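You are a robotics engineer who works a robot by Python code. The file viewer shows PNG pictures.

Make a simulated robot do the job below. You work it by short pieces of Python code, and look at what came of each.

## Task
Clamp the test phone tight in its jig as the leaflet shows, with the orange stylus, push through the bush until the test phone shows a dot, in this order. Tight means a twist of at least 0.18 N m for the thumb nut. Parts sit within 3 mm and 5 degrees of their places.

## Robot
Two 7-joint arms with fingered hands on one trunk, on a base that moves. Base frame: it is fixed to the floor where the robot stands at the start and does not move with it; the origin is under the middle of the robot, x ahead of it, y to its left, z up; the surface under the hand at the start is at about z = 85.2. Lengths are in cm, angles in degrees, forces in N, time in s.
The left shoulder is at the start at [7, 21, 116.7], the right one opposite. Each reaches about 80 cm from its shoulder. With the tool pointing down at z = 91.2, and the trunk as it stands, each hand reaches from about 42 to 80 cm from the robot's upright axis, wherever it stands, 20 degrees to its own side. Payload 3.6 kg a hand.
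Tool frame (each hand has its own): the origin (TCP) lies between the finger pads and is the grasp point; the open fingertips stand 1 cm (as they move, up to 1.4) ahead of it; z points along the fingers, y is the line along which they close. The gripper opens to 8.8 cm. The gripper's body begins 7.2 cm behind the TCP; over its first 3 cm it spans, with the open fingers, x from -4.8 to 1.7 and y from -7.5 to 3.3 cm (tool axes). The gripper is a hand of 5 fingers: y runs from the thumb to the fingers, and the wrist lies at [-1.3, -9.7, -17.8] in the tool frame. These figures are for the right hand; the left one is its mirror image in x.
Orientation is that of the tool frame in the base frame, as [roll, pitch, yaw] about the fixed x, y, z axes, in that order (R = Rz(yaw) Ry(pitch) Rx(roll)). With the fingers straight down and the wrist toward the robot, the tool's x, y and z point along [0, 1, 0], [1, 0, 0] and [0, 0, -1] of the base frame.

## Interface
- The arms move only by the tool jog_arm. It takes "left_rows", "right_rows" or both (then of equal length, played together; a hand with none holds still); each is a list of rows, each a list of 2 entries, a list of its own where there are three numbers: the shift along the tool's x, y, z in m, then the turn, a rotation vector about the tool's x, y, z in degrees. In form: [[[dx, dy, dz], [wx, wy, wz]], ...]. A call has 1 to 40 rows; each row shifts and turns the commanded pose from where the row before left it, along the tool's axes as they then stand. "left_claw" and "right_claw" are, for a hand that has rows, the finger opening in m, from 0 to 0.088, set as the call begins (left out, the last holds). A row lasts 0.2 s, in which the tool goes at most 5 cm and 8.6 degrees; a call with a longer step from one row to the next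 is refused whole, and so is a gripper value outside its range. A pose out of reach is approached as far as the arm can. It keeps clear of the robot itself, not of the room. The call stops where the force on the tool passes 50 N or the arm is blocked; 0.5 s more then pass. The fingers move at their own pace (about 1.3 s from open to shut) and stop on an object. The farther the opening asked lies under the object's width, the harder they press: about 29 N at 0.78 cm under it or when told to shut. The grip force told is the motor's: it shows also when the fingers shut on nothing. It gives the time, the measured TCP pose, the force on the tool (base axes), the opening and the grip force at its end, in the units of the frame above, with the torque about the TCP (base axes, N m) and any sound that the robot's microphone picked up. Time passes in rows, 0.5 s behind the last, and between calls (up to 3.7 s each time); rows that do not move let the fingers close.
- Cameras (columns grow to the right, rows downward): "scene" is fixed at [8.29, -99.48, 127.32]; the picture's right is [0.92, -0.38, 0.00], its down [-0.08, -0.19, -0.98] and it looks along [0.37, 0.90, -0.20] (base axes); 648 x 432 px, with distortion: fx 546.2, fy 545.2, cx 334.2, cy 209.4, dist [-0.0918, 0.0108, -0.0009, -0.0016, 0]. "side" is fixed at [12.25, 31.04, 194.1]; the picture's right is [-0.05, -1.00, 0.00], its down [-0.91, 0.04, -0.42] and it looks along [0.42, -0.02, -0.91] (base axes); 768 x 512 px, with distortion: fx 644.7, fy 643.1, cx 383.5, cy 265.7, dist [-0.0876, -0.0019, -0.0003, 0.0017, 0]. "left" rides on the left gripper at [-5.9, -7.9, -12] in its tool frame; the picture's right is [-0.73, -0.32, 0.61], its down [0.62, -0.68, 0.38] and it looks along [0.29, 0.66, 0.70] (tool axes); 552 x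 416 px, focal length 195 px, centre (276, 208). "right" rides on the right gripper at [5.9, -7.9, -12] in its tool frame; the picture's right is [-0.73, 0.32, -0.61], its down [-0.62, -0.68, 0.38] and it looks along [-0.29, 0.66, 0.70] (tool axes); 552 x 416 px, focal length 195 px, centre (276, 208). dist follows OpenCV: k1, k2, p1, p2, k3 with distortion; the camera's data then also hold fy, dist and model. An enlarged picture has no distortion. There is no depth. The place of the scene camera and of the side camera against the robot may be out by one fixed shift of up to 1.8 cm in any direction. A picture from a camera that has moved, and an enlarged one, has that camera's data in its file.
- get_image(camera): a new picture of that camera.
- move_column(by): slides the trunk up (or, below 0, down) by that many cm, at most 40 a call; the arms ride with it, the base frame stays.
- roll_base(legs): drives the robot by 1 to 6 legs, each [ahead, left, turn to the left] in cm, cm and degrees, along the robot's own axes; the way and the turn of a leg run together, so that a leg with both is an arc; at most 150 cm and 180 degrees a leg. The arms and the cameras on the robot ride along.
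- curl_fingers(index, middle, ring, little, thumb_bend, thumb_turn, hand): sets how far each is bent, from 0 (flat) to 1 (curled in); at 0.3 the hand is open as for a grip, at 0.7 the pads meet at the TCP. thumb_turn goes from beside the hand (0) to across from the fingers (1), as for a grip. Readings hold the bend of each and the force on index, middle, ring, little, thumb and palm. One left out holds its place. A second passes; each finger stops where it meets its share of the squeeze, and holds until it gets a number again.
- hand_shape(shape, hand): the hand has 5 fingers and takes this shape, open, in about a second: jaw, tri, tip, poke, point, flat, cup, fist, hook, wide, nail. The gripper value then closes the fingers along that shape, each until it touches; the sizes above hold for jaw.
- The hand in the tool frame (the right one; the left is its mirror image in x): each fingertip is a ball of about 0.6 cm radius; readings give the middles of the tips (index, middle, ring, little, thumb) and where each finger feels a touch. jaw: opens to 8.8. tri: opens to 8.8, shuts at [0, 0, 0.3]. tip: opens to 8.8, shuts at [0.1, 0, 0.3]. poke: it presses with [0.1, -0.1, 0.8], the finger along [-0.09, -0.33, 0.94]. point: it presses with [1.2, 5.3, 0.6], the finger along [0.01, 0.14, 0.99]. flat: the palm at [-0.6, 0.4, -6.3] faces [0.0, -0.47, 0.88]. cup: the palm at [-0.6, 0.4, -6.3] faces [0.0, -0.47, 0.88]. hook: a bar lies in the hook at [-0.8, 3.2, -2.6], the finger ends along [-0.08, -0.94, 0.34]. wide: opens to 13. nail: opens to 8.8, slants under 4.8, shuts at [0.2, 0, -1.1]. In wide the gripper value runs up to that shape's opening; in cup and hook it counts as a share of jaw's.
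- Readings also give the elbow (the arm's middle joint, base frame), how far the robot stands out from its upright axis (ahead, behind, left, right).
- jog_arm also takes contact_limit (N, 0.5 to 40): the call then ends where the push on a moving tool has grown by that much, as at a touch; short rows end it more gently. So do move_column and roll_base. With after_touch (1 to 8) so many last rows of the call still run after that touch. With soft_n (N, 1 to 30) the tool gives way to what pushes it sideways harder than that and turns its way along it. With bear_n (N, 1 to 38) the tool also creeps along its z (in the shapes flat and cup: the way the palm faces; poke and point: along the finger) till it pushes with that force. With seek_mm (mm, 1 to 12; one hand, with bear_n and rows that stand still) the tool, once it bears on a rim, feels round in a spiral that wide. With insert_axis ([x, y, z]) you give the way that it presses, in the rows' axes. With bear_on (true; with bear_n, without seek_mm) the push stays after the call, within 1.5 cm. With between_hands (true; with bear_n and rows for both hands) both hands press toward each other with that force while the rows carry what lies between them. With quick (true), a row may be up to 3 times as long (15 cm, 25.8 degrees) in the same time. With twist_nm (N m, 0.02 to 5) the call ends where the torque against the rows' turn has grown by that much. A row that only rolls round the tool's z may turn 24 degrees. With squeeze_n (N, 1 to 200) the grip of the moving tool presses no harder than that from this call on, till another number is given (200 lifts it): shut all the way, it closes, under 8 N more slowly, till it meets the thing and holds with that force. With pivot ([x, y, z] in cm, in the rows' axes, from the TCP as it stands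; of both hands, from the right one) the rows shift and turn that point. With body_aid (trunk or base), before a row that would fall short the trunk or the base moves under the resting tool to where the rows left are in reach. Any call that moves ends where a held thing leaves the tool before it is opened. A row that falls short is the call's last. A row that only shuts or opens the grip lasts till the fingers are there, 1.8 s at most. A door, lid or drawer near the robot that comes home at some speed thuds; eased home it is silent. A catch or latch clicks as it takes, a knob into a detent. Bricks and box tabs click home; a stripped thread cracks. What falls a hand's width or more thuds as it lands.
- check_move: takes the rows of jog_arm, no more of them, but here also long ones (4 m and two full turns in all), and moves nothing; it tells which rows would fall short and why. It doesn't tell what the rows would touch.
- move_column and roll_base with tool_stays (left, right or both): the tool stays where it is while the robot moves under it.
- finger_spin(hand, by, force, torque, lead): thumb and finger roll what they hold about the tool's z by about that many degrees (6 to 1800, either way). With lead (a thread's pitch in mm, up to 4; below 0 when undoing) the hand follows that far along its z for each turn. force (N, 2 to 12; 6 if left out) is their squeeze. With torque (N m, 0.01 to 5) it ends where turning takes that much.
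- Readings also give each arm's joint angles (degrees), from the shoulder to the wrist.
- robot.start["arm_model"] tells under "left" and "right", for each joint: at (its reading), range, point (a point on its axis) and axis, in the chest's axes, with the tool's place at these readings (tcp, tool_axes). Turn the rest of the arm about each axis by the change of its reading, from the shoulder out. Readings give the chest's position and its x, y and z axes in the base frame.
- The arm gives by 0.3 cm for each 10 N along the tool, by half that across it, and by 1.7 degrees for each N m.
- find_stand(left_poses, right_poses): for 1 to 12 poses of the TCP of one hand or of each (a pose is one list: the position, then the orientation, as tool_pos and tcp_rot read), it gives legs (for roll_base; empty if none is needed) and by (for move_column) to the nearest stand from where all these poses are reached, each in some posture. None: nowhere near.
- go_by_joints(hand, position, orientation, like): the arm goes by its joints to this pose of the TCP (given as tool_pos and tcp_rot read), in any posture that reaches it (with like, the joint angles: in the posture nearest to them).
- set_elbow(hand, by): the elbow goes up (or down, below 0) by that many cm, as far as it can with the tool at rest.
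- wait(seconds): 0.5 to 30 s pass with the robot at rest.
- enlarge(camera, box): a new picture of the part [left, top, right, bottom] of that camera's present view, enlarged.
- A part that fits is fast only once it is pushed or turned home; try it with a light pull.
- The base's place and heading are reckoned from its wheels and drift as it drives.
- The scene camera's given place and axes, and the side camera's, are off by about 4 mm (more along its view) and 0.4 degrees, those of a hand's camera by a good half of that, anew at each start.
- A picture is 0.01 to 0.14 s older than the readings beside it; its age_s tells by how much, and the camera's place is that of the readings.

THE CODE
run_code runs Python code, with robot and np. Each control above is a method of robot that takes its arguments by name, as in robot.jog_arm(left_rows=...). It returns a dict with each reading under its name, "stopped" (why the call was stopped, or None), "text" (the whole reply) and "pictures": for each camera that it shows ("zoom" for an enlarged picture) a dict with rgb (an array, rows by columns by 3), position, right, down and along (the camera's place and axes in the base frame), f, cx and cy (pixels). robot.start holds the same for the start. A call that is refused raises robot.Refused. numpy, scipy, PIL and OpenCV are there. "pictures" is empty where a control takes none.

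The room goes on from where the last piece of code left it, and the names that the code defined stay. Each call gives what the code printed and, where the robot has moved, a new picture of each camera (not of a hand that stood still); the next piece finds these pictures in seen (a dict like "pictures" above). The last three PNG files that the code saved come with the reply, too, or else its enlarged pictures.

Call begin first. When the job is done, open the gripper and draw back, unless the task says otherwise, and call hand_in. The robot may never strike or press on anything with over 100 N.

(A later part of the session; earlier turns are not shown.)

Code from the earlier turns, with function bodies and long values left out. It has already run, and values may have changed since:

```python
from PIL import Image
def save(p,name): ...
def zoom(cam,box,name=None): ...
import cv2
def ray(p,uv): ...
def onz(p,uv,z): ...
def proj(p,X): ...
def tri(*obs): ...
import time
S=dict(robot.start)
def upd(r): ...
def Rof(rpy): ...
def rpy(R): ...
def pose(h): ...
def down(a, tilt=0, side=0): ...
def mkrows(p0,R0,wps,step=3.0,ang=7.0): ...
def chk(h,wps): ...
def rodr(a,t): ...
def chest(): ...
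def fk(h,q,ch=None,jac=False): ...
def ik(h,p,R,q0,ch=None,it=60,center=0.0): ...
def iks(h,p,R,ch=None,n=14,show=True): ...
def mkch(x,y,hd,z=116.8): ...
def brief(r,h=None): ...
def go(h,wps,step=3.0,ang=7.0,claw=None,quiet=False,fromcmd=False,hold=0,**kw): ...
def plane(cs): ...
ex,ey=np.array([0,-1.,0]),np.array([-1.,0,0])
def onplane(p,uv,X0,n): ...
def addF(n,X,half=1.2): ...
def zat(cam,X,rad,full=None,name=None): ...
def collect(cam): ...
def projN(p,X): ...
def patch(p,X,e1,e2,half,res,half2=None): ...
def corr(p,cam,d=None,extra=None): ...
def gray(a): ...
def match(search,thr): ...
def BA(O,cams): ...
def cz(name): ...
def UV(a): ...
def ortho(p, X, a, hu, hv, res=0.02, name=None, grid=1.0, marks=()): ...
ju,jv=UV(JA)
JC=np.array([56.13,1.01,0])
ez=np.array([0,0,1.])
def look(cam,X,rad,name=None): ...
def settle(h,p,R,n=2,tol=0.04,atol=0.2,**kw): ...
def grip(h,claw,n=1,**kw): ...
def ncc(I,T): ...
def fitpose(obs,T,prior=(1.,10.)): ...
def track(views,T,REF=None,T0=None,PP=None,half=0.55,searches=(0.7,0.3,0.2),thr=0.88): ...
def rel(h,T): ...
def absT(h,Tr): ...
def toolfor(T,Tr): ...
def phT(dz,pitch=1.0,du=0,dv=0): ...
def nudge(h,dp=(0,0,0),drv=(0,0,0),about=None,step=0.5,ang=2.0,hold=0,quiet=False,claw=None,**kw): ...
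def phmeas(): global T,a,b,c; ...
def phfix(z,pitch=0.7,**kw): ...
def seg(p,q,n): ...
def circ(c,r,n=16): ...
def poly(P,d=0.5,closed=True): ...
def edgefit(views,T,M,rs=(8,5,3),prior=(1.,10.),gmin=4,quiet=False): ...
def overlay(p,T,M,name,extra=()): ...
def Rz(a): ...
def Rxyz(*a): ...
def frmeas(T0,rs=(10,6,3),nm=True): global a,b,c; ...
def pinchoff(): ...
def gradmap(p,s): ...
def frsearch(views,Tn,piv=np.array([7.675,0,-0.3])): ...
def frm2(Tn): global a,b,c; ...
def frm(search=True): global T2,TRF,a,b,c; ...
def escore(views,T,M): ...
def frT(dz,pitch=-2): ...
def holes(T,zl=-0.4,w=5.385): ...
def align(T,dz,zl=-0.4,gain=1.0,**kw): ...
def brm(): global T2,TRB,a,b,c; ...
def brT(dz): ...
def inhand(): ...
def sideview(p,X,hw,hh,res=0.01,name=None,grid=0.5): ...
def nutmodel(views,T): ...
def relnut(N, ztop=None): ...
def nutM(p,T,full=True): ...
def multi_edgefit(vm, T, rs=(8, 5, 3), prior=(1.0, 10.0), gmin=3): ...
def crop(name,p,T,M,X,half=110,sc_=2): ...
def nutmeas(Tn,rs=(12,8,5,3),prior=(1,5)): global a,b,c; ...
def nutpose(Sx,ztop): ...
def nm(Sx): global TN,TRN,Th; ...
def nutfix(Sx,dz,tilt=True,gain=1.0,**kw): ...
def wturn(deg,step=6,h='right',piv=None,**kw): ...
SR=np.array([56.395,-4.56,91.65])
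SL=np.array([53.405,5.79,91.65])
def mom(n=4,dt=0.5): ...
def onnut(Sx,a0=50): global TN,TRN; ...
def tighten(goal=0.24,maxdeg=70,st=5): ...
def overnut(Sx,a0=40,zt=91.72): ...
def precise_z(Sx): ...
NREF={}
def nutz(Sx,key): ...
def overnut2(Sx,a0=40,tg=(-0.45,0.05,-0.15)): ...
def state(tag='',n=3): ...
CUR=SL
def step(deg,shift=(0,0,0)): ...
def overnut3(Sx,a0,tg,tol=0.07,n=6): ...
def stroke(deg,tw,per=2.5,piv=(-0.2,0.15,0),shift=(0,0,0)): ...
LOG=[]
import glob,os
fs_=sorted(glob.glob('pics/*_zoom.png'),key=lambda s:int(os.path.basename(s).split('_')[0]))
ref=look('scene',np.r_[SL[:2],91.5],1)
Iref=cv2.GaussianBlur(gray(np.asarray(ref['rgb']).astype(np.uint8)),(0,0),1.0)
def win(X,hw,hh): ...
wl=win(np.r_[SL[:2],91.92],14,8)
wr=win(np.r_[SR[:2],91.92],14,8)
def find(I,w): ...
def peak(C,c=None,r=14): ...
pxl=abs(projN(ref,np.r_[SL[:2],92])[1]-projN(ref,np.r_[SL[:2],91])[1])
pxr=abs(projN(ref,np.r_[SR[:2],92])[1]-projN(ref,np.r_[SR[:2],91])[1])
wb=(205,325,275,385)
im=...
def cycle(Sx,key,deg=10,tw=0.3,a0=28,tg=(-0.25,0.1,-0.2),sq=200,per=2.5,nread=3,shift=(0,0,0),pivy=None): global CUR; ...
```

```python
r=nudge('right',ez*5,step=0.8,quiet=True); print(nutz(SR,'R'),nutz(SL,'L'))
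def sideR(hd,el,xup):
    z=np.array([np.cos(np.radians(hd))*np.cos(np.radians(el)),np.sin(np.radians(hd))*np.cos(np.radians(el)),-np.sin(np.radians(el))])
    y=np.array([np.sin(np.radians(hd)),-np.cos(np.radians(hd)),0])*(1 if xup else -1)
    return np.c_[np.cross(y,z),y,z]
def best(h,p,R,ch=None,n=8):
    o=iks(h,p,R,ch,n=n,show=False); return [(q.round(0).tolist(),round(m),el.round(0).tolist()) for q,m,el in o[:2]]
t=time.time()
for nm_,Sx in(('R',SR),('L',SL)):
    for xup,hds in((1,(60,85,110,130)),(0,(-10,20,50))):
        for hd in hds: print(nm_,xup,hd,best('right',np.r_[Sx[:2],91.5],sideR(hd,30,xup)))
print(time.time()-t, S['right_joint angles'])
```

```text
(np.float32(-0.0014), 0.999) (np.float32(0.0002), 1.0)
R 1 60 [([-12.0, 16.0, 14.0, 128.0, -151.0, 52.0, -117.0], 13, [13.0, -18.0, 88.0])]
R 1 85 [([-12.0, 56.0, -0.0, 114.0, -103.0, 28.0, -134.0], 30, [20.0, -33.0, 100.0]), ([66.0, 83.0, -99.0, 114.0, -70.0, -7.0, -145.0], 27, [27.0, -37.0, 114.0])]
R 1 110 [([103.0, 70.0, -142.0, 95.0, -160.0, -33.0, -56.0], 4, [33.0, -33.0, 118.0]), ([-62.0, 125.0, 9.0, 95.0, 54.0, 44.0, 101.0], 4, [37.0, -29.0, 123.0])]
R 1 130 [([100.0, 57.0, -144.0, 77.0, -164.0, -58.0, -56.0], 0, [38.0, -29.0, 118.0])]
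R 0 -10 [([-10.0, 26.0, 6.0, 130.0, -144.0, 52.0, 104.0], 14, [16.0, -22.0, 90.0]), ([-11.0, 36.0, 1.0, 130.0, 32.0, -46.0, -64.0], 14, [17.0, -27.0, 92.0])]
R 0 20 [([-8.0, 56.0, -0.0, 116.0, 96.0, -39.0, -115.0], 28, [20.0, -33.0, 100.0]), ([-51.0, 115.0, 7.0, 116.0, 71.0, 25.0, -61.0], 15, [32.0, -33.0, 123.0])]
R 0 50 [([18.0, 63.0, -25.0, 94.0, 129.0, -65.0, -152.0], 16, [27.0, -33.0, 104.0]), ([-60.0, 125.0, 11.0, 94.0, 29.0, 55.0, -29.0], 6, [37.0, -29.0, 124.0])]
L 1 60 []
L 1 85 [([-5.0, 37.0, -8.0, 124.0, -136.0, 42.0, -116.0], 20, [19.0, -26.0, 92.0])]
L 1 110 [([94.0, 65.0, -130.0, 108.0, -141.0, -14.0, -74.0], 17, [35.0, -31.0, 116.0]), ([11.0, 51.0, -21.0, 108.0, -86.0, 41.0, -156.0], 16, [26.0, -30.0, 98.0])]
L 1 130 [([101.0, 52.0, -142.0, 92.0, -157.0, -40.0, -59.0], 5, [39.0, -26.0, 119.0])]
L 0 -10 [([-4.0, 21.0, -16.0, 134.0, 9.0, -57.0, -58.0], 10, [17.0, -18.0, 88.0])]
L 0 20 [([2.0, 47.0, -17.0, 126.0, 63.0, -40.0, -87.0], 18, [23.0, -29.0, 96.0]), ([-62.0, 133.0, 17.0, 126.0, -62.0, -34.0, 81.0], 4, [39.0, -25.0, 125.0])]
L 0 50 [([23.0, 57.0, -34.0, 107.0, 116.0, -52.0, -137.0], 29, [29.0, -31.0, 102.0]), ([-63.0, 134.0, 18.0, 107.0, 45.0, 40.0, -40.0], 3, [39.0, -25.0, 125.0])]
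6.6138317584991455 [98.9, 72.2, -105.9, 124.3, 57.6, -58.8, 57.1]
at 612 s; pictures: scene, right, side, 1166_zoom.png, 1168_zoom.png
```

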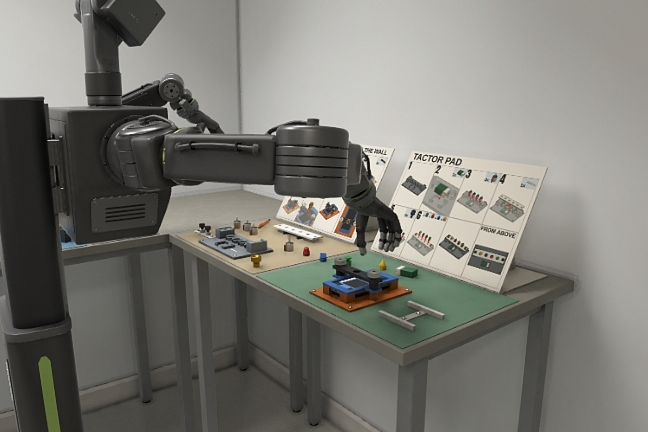

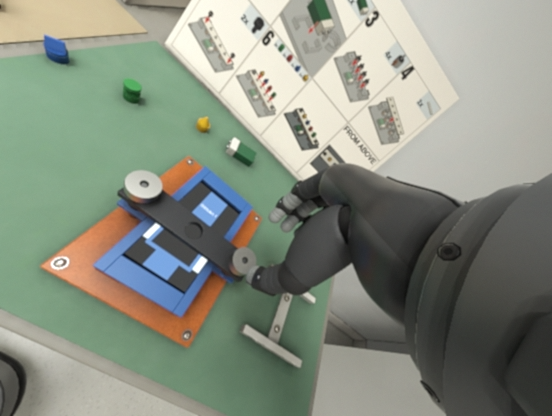

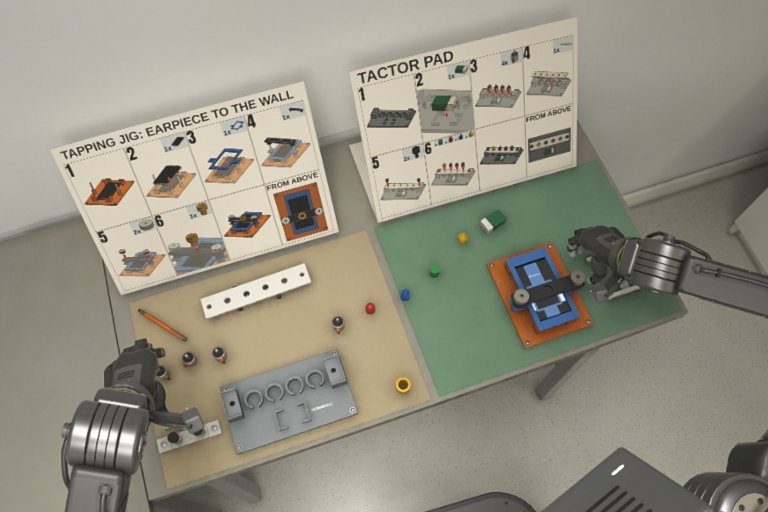

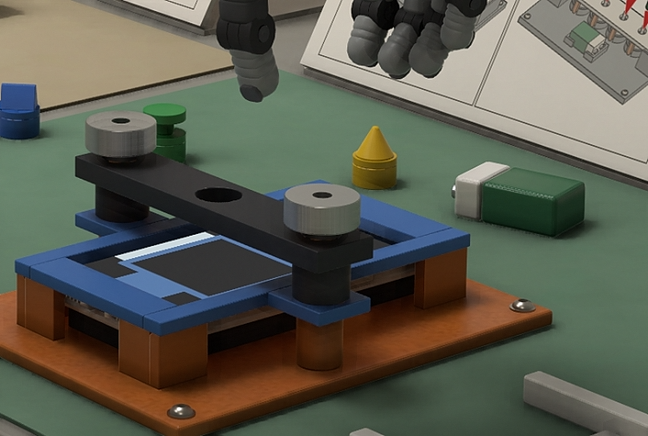

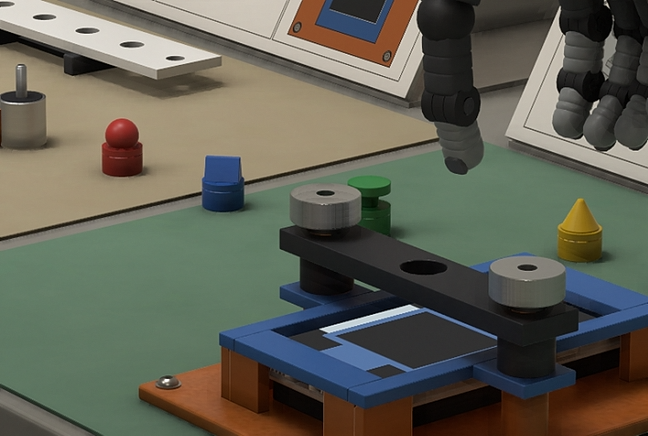

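```python
r=upd(robot.hand_shape(shape='tip',hand='right'))
r=go('right',(np.array([55,-5,106.]),down(28)),step=2,claw=4.2,quiet=True)
p=np.array([55,-5,104.]); R=sideR(25,20,0)
q,e,m=ik('right',p,R,[2,50,-17,120,80,-40,-100],it=60,center=25); print(q,e,m)
q0=np.array(S['right_joint angles']); print(q0)
for s in np.linspace(0,1,9): 
    pp,RR,P=fk('right',q0+(q-q0)*s); print(pp,'elbow',P[3],'wrist',P[5],'cam',pp+RR@np.array([5.9,-7.9,-12]))
chk('right',[(p,R),(np.r_[SR[:2],91.5],R)])
```

```text
[ -14.95   65.63   17.5   124.85  111.75  -39.08 -118.9 ] 2.812889652490826e-14 19.15277385451334
[108.1  76.3 -96.6 123.9  78.8 -65.5  35.9]
[ 54.93  -5.22 106.28] elbow [ 30.28 -34.75 120.08] wrist [ 46.92 -10.99 124.01] cam [ 45.13  -3.81 118.25]
[ 53.82  -2.61 105.  ] elbow [ 31.23 -34.28 118.17] wrist [ 47.17 -10.14 122.62] cam [ 43.47  -4.1  116.48]
[ 52.94  -0.4  104.03] elbow [ 31.66 -33.97 115.87] wrist [ 47.34  -9.82 121.11] cam [ 42.56  -5.05 114.61]
[ 52.4    1.26 103.43] elbow [ 31.45 -33.85 113.35] wrist [ 47.43 -10.11 119.48] cam [ 42.38  -6.36 112.52]
[ 52.29   2.18 103.17] elbow [ 30.51 -33.94 110.82] wrist [ 47.38 -11.05 117.75] cam [ 42.78  -7.88 110.22]
[ 52.62   2.13 103.18] elbow [ 28.84 -34.25 108.51] wrist [ 47.14 -12.65 115.95] cam [ 43.57  -9.6  107.83]
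[ 53.33   0.94 103.36] elbow [ 26.49 -34.75 106.64] wrist [ 46.61 -14.87 114.16] cam [ 44.55 -11.67 105.59]
[ 54.21  -1.47 103.63] elbow [ 23.58 -35.41 105.44] wrist [ 45.69 -17.59 112.54] cam [ 45.52 -14.34 103.74]
[ 55.  -5. 104.] elbow [ 20.3  -36.16 105.1 ] wrist [ 44.34 -20.66 111.27] cam [ 46.29 -17.78 102.56]
right hand would fall short: row 4 (row 4: joint 3, 5 at its end (1 is at the shoulder); short by 7.8 cm and 0.0 degrees; another posture of the arm reaches the last pose; with body_aid the robot looks for a place from which the rows are in reach)
right fingertips at the last pose, as now bent (base frame): [[55.6, -2.4, 91.2], [53.4, -6.6, 93.3], [53.4, -6.9, 94.9], [53.2, -7.1, 96.0], [57.7, -7.2, 91.3]]
at 614 s; pictures: scene, right, side
```

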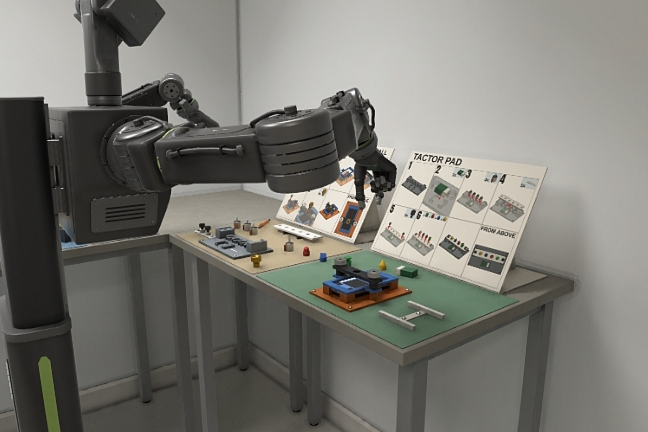

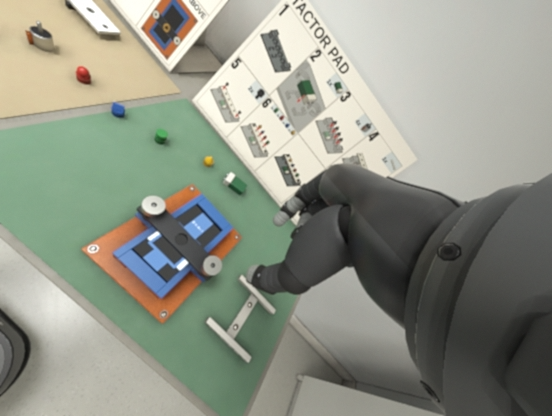

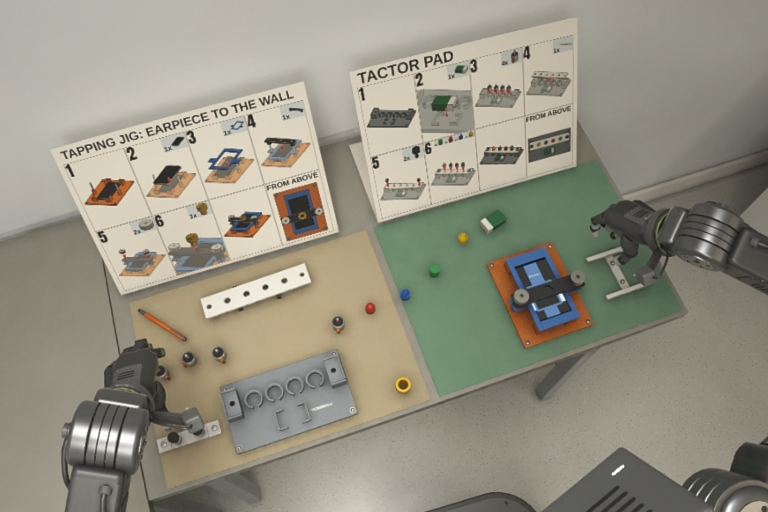

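```python
r=upd(robot.go_by_joints(hand='right',position=list(p),orientation=list(rpy(R)),like=list(q))); brief(r,'right'); print(r['right_joint angles'],r['right_elbow'])
RS=sideR(35,20,0); PT=np.array([0,0.03,0.3]); NC=np.r_[SR[:2],91.43]
chk('right',[(NC-RS@PT+ez*3,RS),(NC-RS@PT,RS),(NC-sideR(5,20,0)@PT,sideR(5,20,0))])
```

```text
right p [55.03, -4.92, 104.01] rot [179.8, 70.0, -155.3] F [0.1, -0.3, 0.3] M [0.01, 0.01, 0.02] open 4.12 grip 0.0 ff [0.0, 0.1, 0.0, 0.0, 0.0, 0.0]
[-24.9, 73.7, 22.4, 125.1, 122.2, -31.4, -126.0] [20.32, -37.49, 109.1]
every row is in reach
right fingertips at the last pose, as now bent (base frame): [[56.1, -2.1, 91.4], [52.7, -5.3, 93.5], [52.6, -5.6, 95.1], [52.3, -5.7, 96.2], [56.5, -7.4, 91.5]]
at 618 s; pictures: scene, right, side
```

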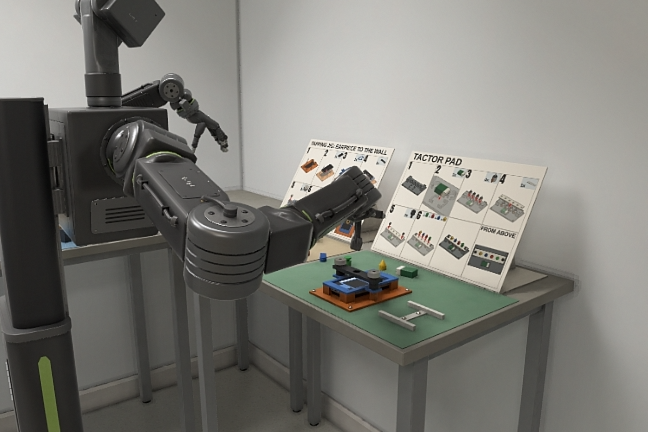

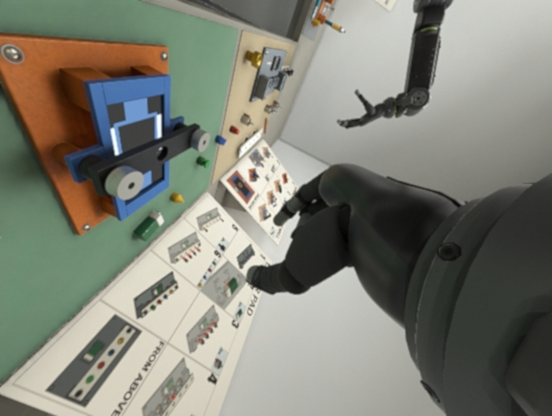

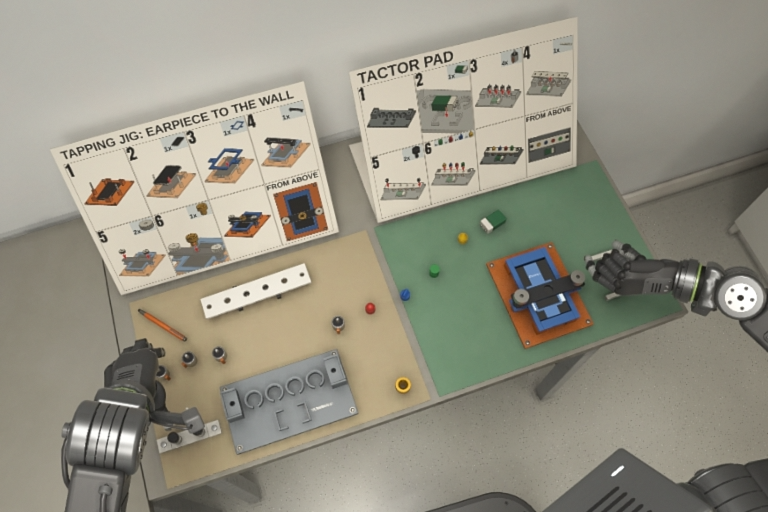

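```python
r=go('right',(NC-RS@PT+ez*3,RS),step=1.5,quiet=True)
r=go('right',(NC-RS@PT+ez*1.3,RS),step=0.4,contact_limit=3); print(r['right_joint angles'],r['right_elbow'],r['right_fingertips'])
a=look('right',NC,3.5,'a'); b=look('scene',NC,5,'b'); c=look('side',NC,4,'c')
```

```text
right p [55.96, -4.83, 92.63] rot [-179.9, 69.7, -144.9] F [-0.1, 0.1, 0.2] M [-0.01, -0.04, 0.0] open 4.12 grip 0.1 ff [0.0, 0.0, 0.0, 0.0, 0.0, 0.0]
  > right joints allow a turn about the tool's z of: [190.0, -170.0]
[-6.3, 61.0, -3.5, 107.1, 127.6, -46.3, -152.6] [21.44, -33.87, 102.02] [[-0.02, 2.54, 0.32], [-0.71, -0.28, -3.89], [-2.11, -0.65, -4.49], [-3.06, -0.7, -5.25], [0.03, -2.62, 0.18]]
at 621 s; pictures: scene, right, side, a.png, b.png, c.png
```

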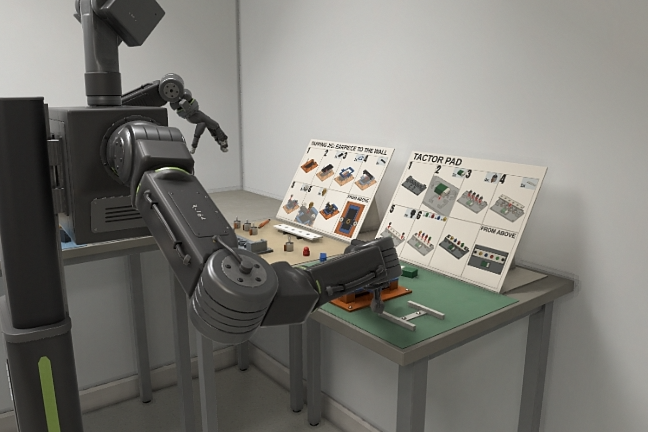

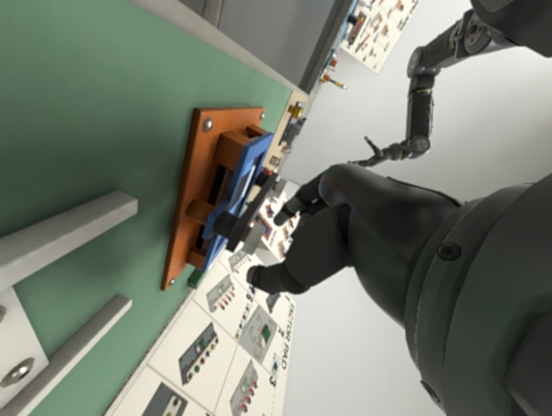

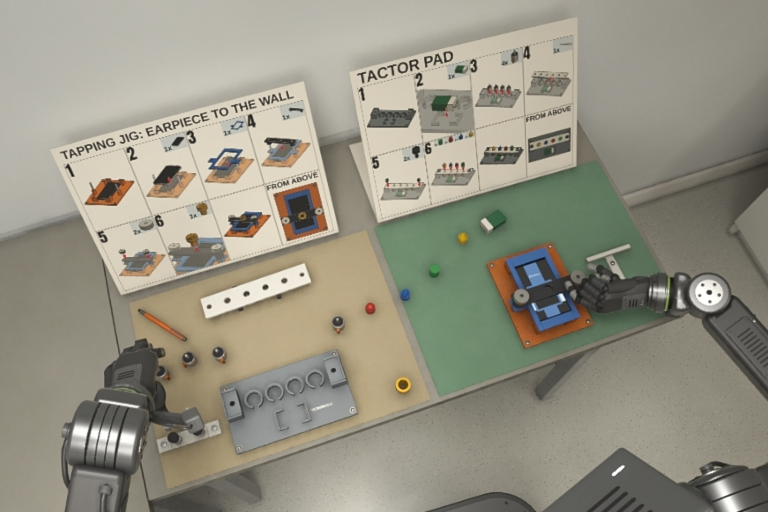

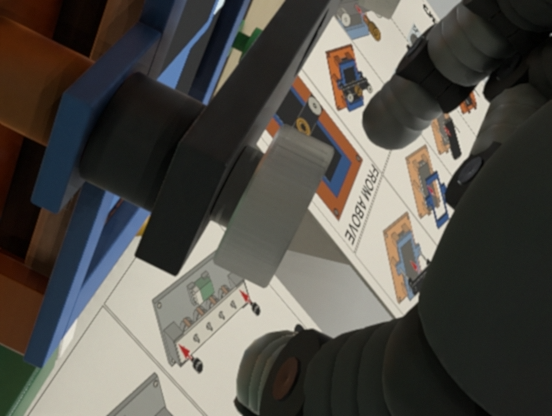

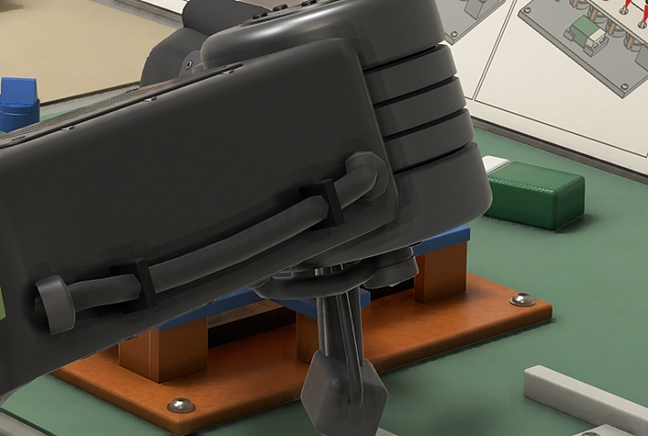

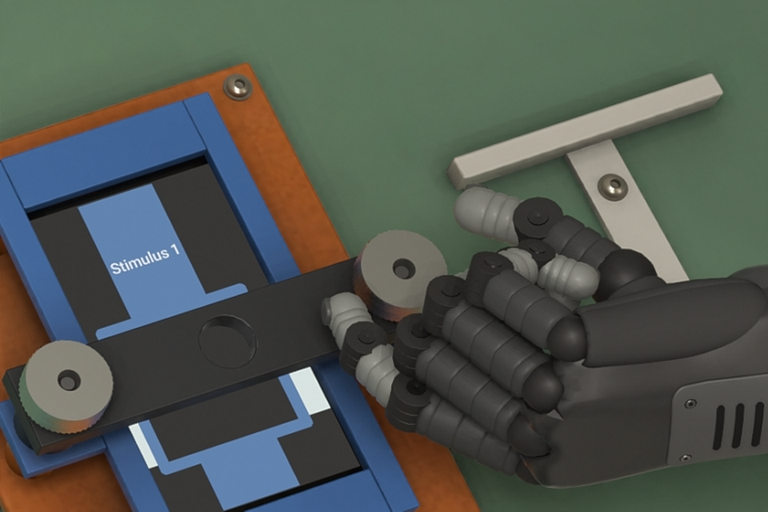

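```python
p0,R0=pose('right'); tips=[p0+R0@np.array(S['right_fingertips'][i]) for i in(0,4)]
print(tips,[projN(c,t) for t in tips],[onz(c,uv,t[2]) for uv,t in zip([(342,313),(476,209)],tips)])
def sideloc(Sx,name='a'):
    N=np.r_[Sx[:2],91.92]; a=look('right',N-ez*0.5,2.5); T0=(N,np.eye(3)); vd=(N-a['position'])*[1,1,0]; vd/=np.linalg.norm(vd); s_=np.array([-vd[1],vd[0],0])
    M=[m for z in(0,-0.97) for m in circ((0,0,z),1.27,48) if m[0]@vd<-0.3]
    for k in(-1,1): M+=seg(k*s_*1.275-ez*0.1,k*s_*1.275-ez*0.9,8)
    T,e=multi_edgefit([(a,M)],T0,rs=(16,10,5,3),prior=(0.15,0.05)); overlay(a,T,M,name)
    p0,R0=pose('right'); d=T[0]-N; d=d-vd*(d@vd); o=R0.T@(N+d-ez*0.49-p0); print('rim centre in tool',o,'cam correction',d,'e',round(e,2)); return o
for i in range(3):
    p0,R0=pose('right')
    o=sideloc(SR) if i else R0.T@(NC-p0)
    if np.linalg.norm(o-PT)<0.12: break
    dp=R0@(o-PT)*(1 if i==0 else 0.7)
    r=go('right',[(p0+dp*[1,1,0],R0),(p0+dp,None)],step=0.25,contact_limit=3,quiet=True)
o=sideloc(SR); c=look('side',NC,2,'c')
```

```text
[array([54.75, -2.57, 92.54]), array([57.59, -6.89, 92.54])] [array([351.97, 314.65]), array([480.3 , 218.87])] [array([54.82, -2.29, 92.54]), array([57.92, -6.82, 92.54])]
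rim centre in tool [0.12 0.19 0.35] cam correction [-0.13  0.06 -0.1 ] e 0.5
rim centre in tool [0.05 0.02 0.26] cam correction [-0.06  0.03 -0.07] e 0.47
rim centre in tool [0.05 0.02 0.26] cam correction [-0.06  0.03 -0.07] e 0.45
at 624 s; pictures: scene, right, side, a.png, c.png
```

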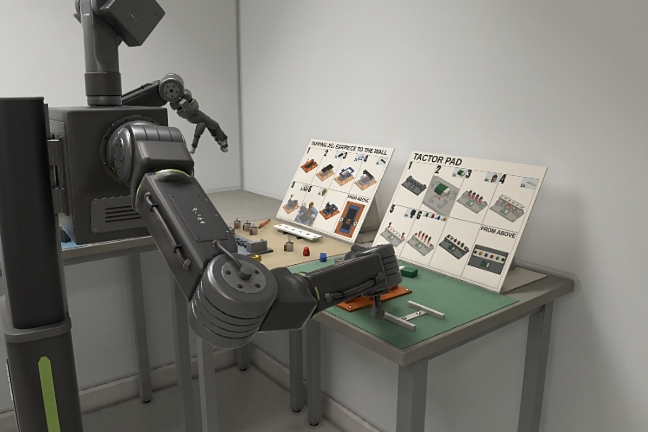

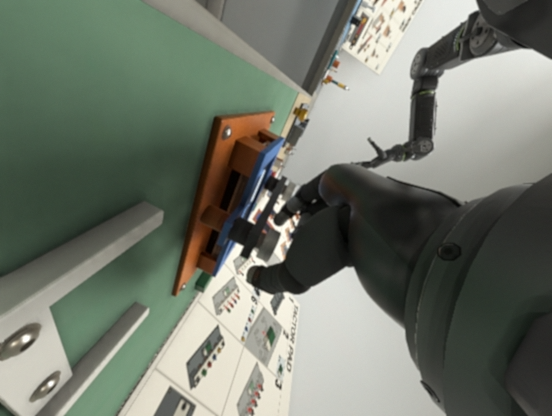

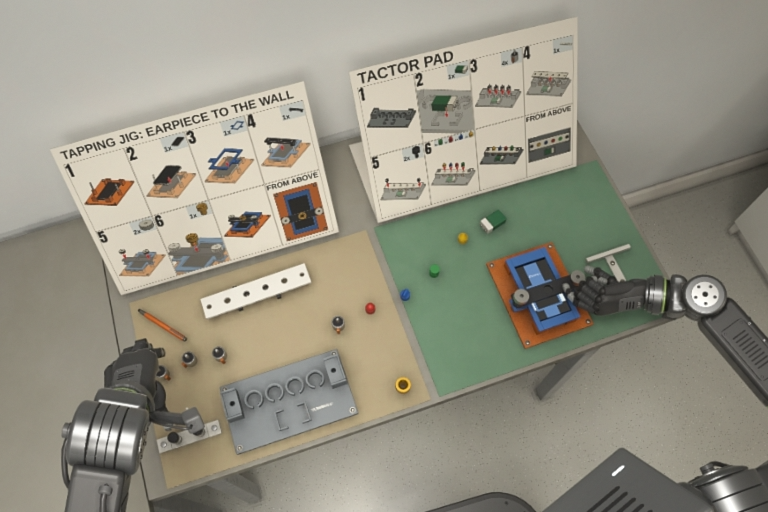

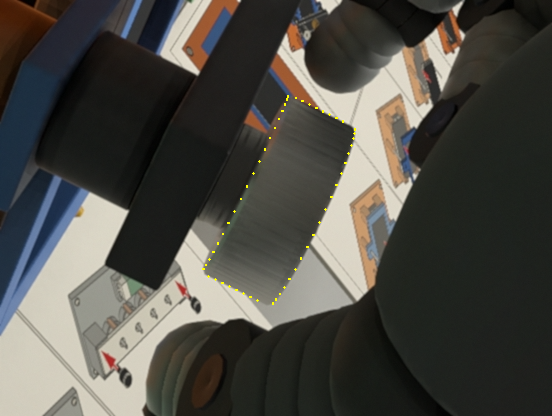

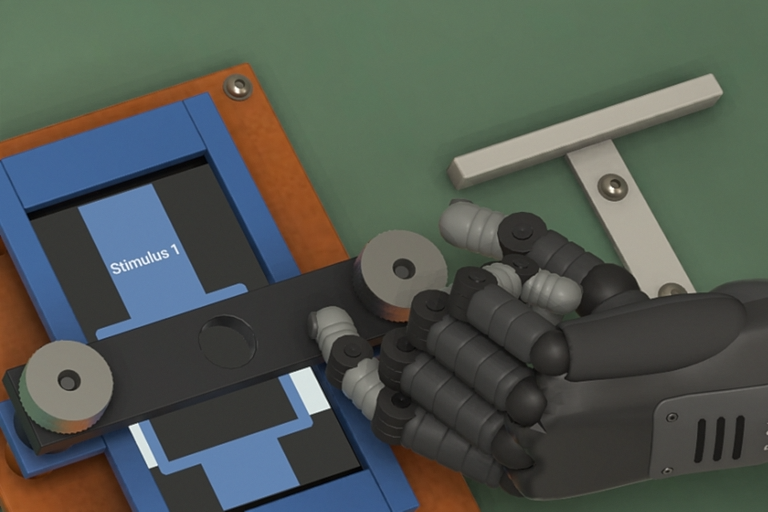

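```python
CUR=SR
def hole_s(Sx,key):
    X=np.r_[Sx[:2],91.92]; c=look('side',X,1)
    I=cv2.GaussianBlur(gray(patch(c,X,ex,ey,0.62,0.01)),(0,0),2)
    if key not in NREF: NREF[key]=I[12:-12,12:-12]
    mx,a_,b_=ncc(I,NREF[key]); d=(ex*a_+ey*b_)*0.01; g=(X-c['position']); g=g[:2]/(-g[2]); return round(float(d[:2]@g/(g@g)),4),round(float(mx),3)
print(hole_s(SR,'Rs'),hole_s(SL,'Ls'))
def state(tag='',n=3):
    M,sd_,Fm=mom(n); p0,R0=pose('right'); rr=(np.r_[CUR[:2],91.45]-p0)/100
    tq=M[2]-np.cross(rr,Fm)[2]; z=R0[:,2]
    print(tag,'hd %.1f'%np.degrees(np.arctan2(z[1],z[0])),'twist %.3f'%tq,'Ftool',(R0.T@Fm).round(1),'ff',np.array(S['right_finger forces'])[[0,1,4]],'tips',np.array(S['right_fingertips'])[[0,4]].ravel(),'nut',(R0.T@rr*100))
    return tq,Fm
def swing(deg,tw=0.2,per=2.0):
    p0,R0=pose('right'); piv=R0.T@(np.r_[CUR[:2],91.43]-p0); piv=0.5*piv+0.5*PT; ax=R0.T@(-ez); n=int(np.ceil(abs(deg)/per))
    r=upd(robot.jog_arm(right_rows=[[[0,0,0],list(map(float,ax*deg/n))]]*n,pivot=list(map(float,piv)),twist_nm=tw))
    if r['stopped']: print(r['stopped'])
    if 'heard' in r['text']: print([l for l in r['text'].split('\n') if 'heard' in l])
    return r
r=grip('right',0,n=9,squeeze_n=25); state('grip')
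for i in range(5):
    r=swing(4); tq,Fm=state(str(i)); print('    dz',hole_s(SR,'Rs'))
    if tq>0.22 or r['stopped'] or np.linalg.norm(Fm)>12: break
c=look('side',NC,2,'c'); a=look('right',NC,2.5,'a')
```

```text
(-0.0, 1.0) (-0.0, 1.0)
right p [56.2, -4.72, 91.49] rot [-179.9, 69.7, -144.9] F [1.3, -1.2, -0.7] M [-0.01, 0.0, 0.08] open 1.84 grip 25.5 ff [22.0, 0.1, 0.1, 0.1, 23.7, 0.0]
  > right joints allow a turn about the tool's z of: [190.0, -170.0]
[[0.0, 1.56, 0.33], [-0.67, -0.18, -4.88], [-2.24, -0.52, -5.39], [-3.11, -0.55, -5.89], [0.02, -1.6, 0.22]]
grip hd 35.0 twist 0.058 Ftool [-0.5 -1.7  0.9] ff [22.3  0.1 24.3] tips [ 0.    1.56  0.33  0.02 -1.6   0.22] nut [-0.05  0.02  0.24]
0 hd 31.0 twist 0.122 Ftool [-0.  -2.3  0.3] ff [22.   0.1 24.6] tips [ 0.    1.56  0.33 -0.01 -1.62  0.18] nut [-0.    0.02  0.24]
    dz (-0.0013, 0.999)
1 hd 27.4 twist 0.119 Ftool [-0.7 -2.7  0.8] ff [21.8  0.1 24.8] tips [ 0.1   1.45  0.32  0.04 -1.65  0.16] nut [-0.   -0.01  0.24]
    dz (-0.0007, 0.999)
2 hd 23.2 twist 0.143 Ftool [-1.1 -3.   0.8] ff [22.   0.  24.9] tips [ 0.1   1.45  0.32  0.04 -1.65  0.16] nut [-0.04 -0.02  0.22]
    dz (0.0023, 0.989)
3 hd 19.4 twist 0.141 Ftool [-1.5 -3.8  1.1] ff [21.7  0.1 25.8] tips [ 0.1   1.45  0.32  0.07 -1.73  0.13] nut [-0.16 -0.1   0.3 ]
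    dz (0.0109, 0.951)
4 hd 15.2 twist 0.158 Ftool [ 0.2 -3.7  0.6] ff [22.2  0.  25.8] tips [-0.02  1.38  0.16  0.04 -1.6   0.35] nut [-0.14 -0.11  0.29]
    dz (0.0204, 0.799)
at 640 s; pictures: scene, right, side, c.png, a.png
```

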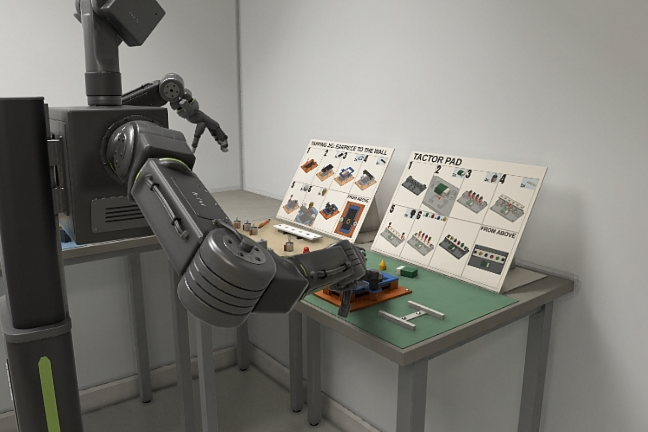

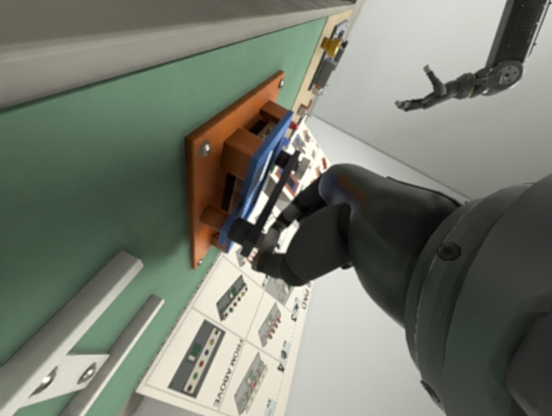

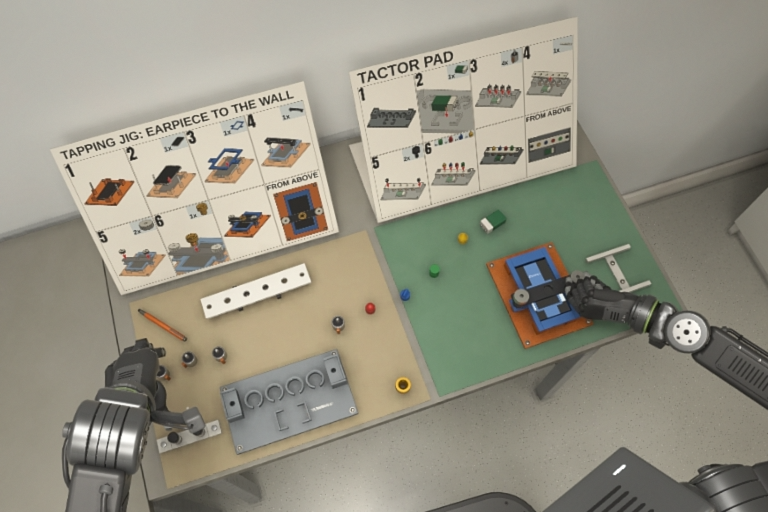

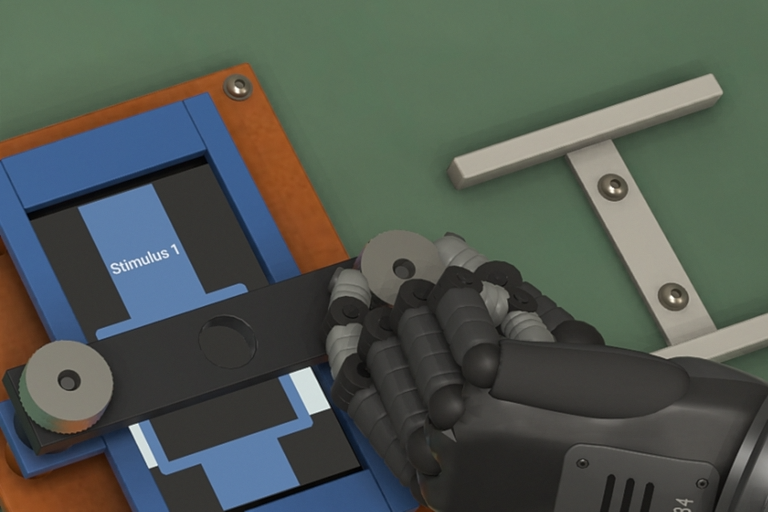

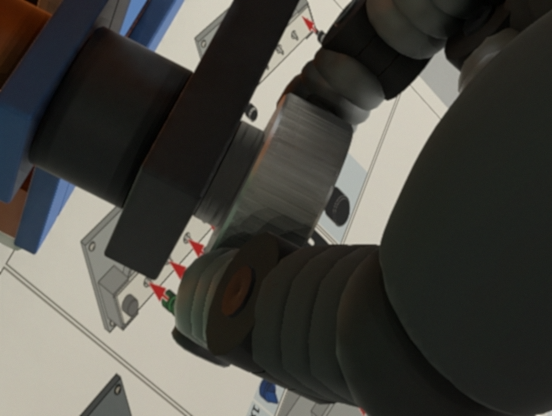

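```python
def sidecycle(Sx,hd0=48,hd1=12,goal=0.235,sq=200,el=20,st=5):
    global CUR
    CUR=Sx; NC=np.r_[Sx[:2],91.43]
    r=upd(robot.jog_arm(right_rows=[[[0,0,0],[0,0,0]]]*4,right_claw=0.042))
    RS=sideR(hd0,el,0)
    r=go('right',(NC-RS@PT,RS),step=0.3,ang=4,quiet=True,contact_limit=4)
    if r['stopped']: return
    for i in range(4):
        o=sideloc(Sx)
        if np.linalg.norm(o-PT)<0.13 or i==3: break
        nudge('right',pose('right')[1]@(o-PT)*0.6,quiet=True)
    r=upd(robot.jog_arm(right_rows=[[[0,0,0],[0,0,0]]]*9,right_claw=0.0,squeeze_n=sq)); tq,Fm=state('grip')
    for i in range(int((hd0-hd1)/st)):
        r=swing(st); tq,Fm=state(str(i))
        if tq>goal or r['stopped'] or np.linalg.norm(Fm)>12: break
    return tq
print(sidecycle(SR))
c=look('side',NC,2,'c'); a=look('right',NC,2.5,'a')
```

```text
rim centre in tool [-0.08 -0.08  0.19] cam correction [ 0.03 -0.01 -0.09] e 0.38
rim centre in tool [0.25 0.18 0.45] cam correction [ 0.  -0.  -0.2] e 0.48
rim centre in tool [-0.17  0.17  0.36] cam correction [-0.14  0.03 -0.05] e 0.34
rim centre in tool [0.02 0.15 0.22] cam correction [-0.1   0.02 -0.07] e 0.36
grip hd 48.0 twist 0.105 Ftool [-0.6 -0.3  1. ] ff [26.7  0.1 27.6] tips [-0.01  1.6   0.33  0.05 -1.52  0.21] nut [-0.02  0.05  0.2 ]
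0 hd 42.8 twist 0.030 Ftool [-1.5 -2.3  3.2] ff [24.2  0.  26.6] tips [ 0.    1.45  0.29  0.11 -1.57  0.21] nut [-0.02  0.    0.  ]
1 hd 38.1 twist 0.109 Ftool [-3.7 -0.4  5.2] ff [23.8  0.1 25.9] tips [ 0.    1.45  0.29 -0.01 -1.48  0.27] nut [-0.05  0.04 -0.04]
2 hd 33.2 twist 0.184 Ftool [-4.  -1.8  6.6] ff [23.1  0.  27.2] tips [ 0.    1.45  0.29 -0.01 -1.48  0.27] nut [-0.05  0.02 -0.07]
3 hd 28.1 twist 0.174 Ftool [-2.8 -0.6  7.3] ff [23.8  0.  25.8] tips [ 0.    1.45  0.29 -0.01 -1.48  0.27] nut [-0.07  0.1  -0.1 ]
4 hd 23.3 twist 0.169 Ftool [-4.2 -2.2  7.1] ff [22.7  0.  27. ] tips [ 0.    1.45  0.29  0.17 -1.45  0.17] nut [-0.08  0.09 -0.12]
5 hd 18.2 twist 0.189 Ftool [-3.6 -2.2  5.7] ff [23.1  0.  27.1] tips [ 0.    1.45  0.29  0.17 -1.45  0.17] nut [-0.05  0.09 -0.16]
6 hd 13.2 twist 0.202 Ftool [-3.5  0.   5.9] ff [24.   0.1 26.3] tips [ 0.    1.45  0.29  0.17 -1.45  0.17] nut [ 0.02  0.13 -0.1 ]
0.2017833333333334
at 668 s; pictures: scene, right, side, c.png, a.png
```

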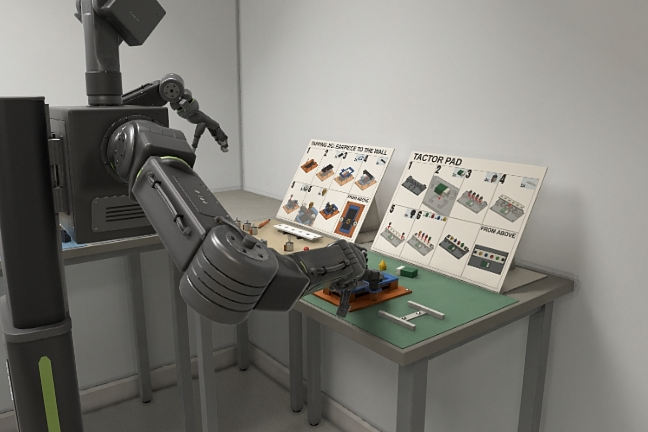

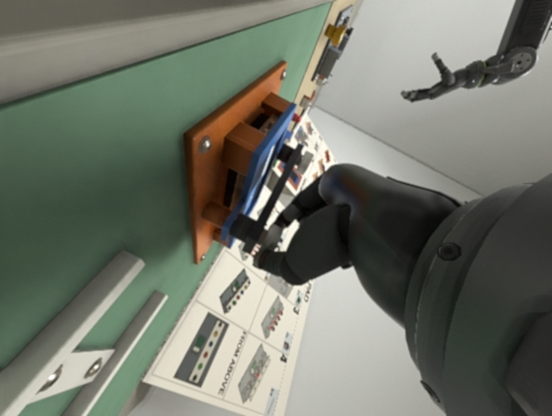

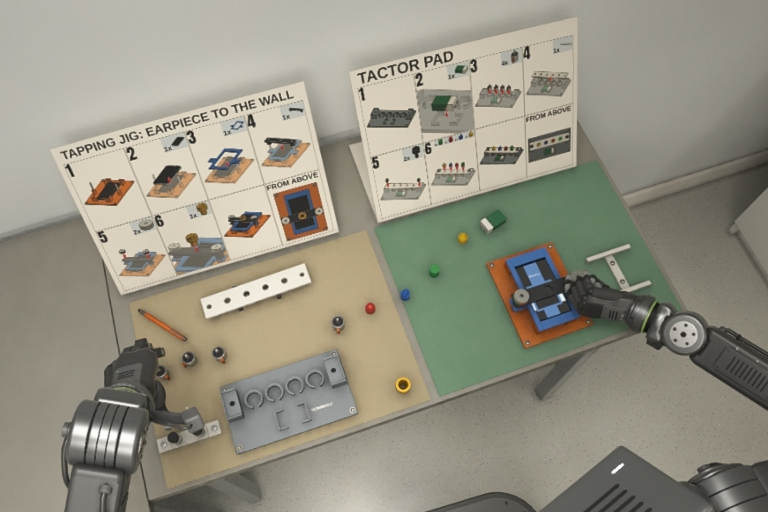

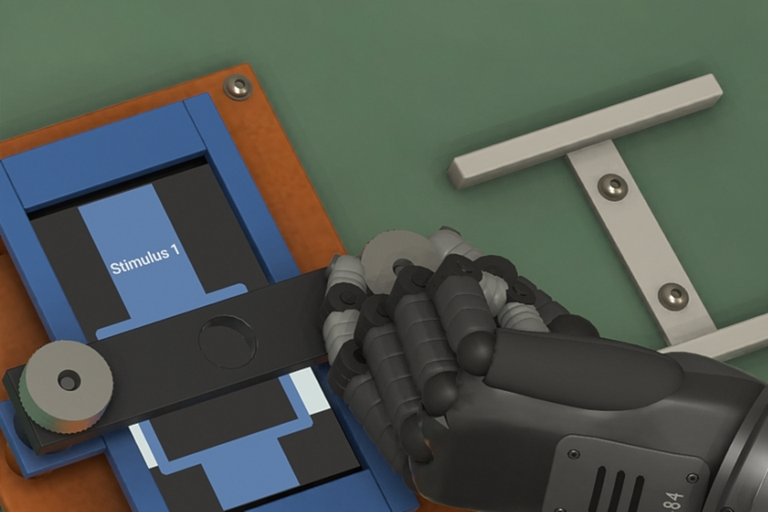

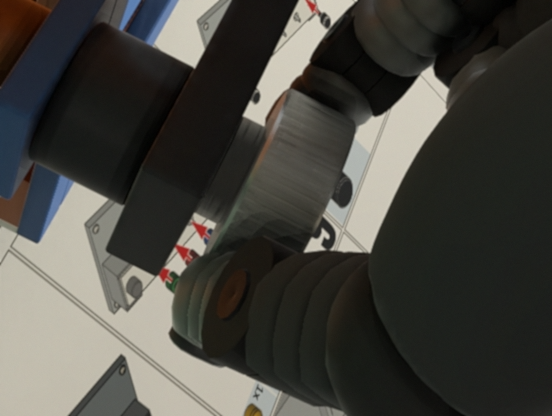

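```python
PT=np.array([0,0.03,0.36])
def sidecycle(Sx,key,hd0=42,hd1=12,goal=0.24,sq=200,el=20,st=5):
    global CUR
    CUR=Sx; NC=np.r_[Sx[:2],91.43]
    r=upd(robot.jog_arm(right_rows=[[[0,0,0],[0,0,0]]]*4,right_claw=0.042))
    RS=sideR(hd0,el,0)
    r=go('right',(NC-RS@PT,RS),step=0.3,ang=4,quiet=True,contact_limit=4)
    if r['stopped']: return
    print('height before',hole_s(Sx,key))
    for i in range(5):
        o=sideloc(Sx)
        if np.linalg.norm(o-PT)<0.13 or i==4: break
        nudge('right',pose('right')[1]@(o-PT)*0.5,quiet=True)
    r=upd(robot.jog_arm(right_rows=[[[0,0,0],[0,0,0]]]*9,right_claw=0.0,squeeze_n=sq)); tq,Fm=state('grip')
    for i in range(int((hd0-hd1)/st)):
        r=swing(st); tq,Fm=state(str(i))
        if tq>goal or r['stopped'] or np.linalg.norm(Fm)>12: break
    return tq
print(sidecycle(SR,'Rs'))
c=look('side',NC,2,'c'); a=look('right',NC,2.5,'a')
```

```text
height before (-0.0059, 0.998)
rim centre in tool [-0.07 -0.26  0.68] cam correction [-0.09  0.03 -0.11] e 0.32
rim centre in tool [-0.03 -0.27  0.62] cam correction [-0.04  0.01 -0.17] e 0.32
rim centre in tool [ 0.05 -0.02  0.48] cam correction [-0.06  0.02 -0.21] e 0.44
rim centre in tool [-0.01 -0.16  0.4 ] cam correction [-0.01  0.   -0.15] e 0.43
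rim centre in tool [0.02 0.07 0.19] cam correction [-0.08  0.03 -0.17] e 0.88
grip hd 41.4 twist -0.065 Ftool [ 0.1 -0.9  0.5] ff [26.3  0.  27.2] tips [-0.02  1.53  0.23 -0.01 -1.58  0.2 ] nut [-0.16  0.04  0.15]
0 hd 36.5 twist 0.078 Ftool [0.1 1.2 0.3] ff [26.5  0.  25.1] tips [-0.02  1.53  0.23 -0.03 -1.53  0.15] nut [-0.15  0.04  0.16]
1 hd 31.9 twist 0.159 Ftool [-0.7  2.2  0.8] ff [27.9  0.1 26.6] tips [-0.02  1.53  0.23  0.09 -1.59  0.13] nut [-0.14  0.    0.15]
2 hd 26.9 twist 0.188 Ftool [-0.1  2.3 -0.5] ff [28.4  0.  26.5] tips [-0.02  1.53  0.23  0.09 -1.59  0.13] nut [-0.16 -0.01  0.2 ]
3 hd 22.0 twist 0.194 Ftool [-1.9  1.   1. ] ff [27.2  0.  26.8] tips [-0.02  1.53  0.23  0.09 -1.59  0.13] nut [-0.21  0.01  0.21]
4 hd 16.9 twist 0.242 Ftool [-0.5  0.4  0.1] ff [26.8  0.  27.5] tips [-0.02  1.53  0.23  0.09 -1.59  0.13] nut [-0.21 -0.01  0.22]
0.24223666666666666
at 693 s; pictures: scene, right, side, c.png, a.png
```

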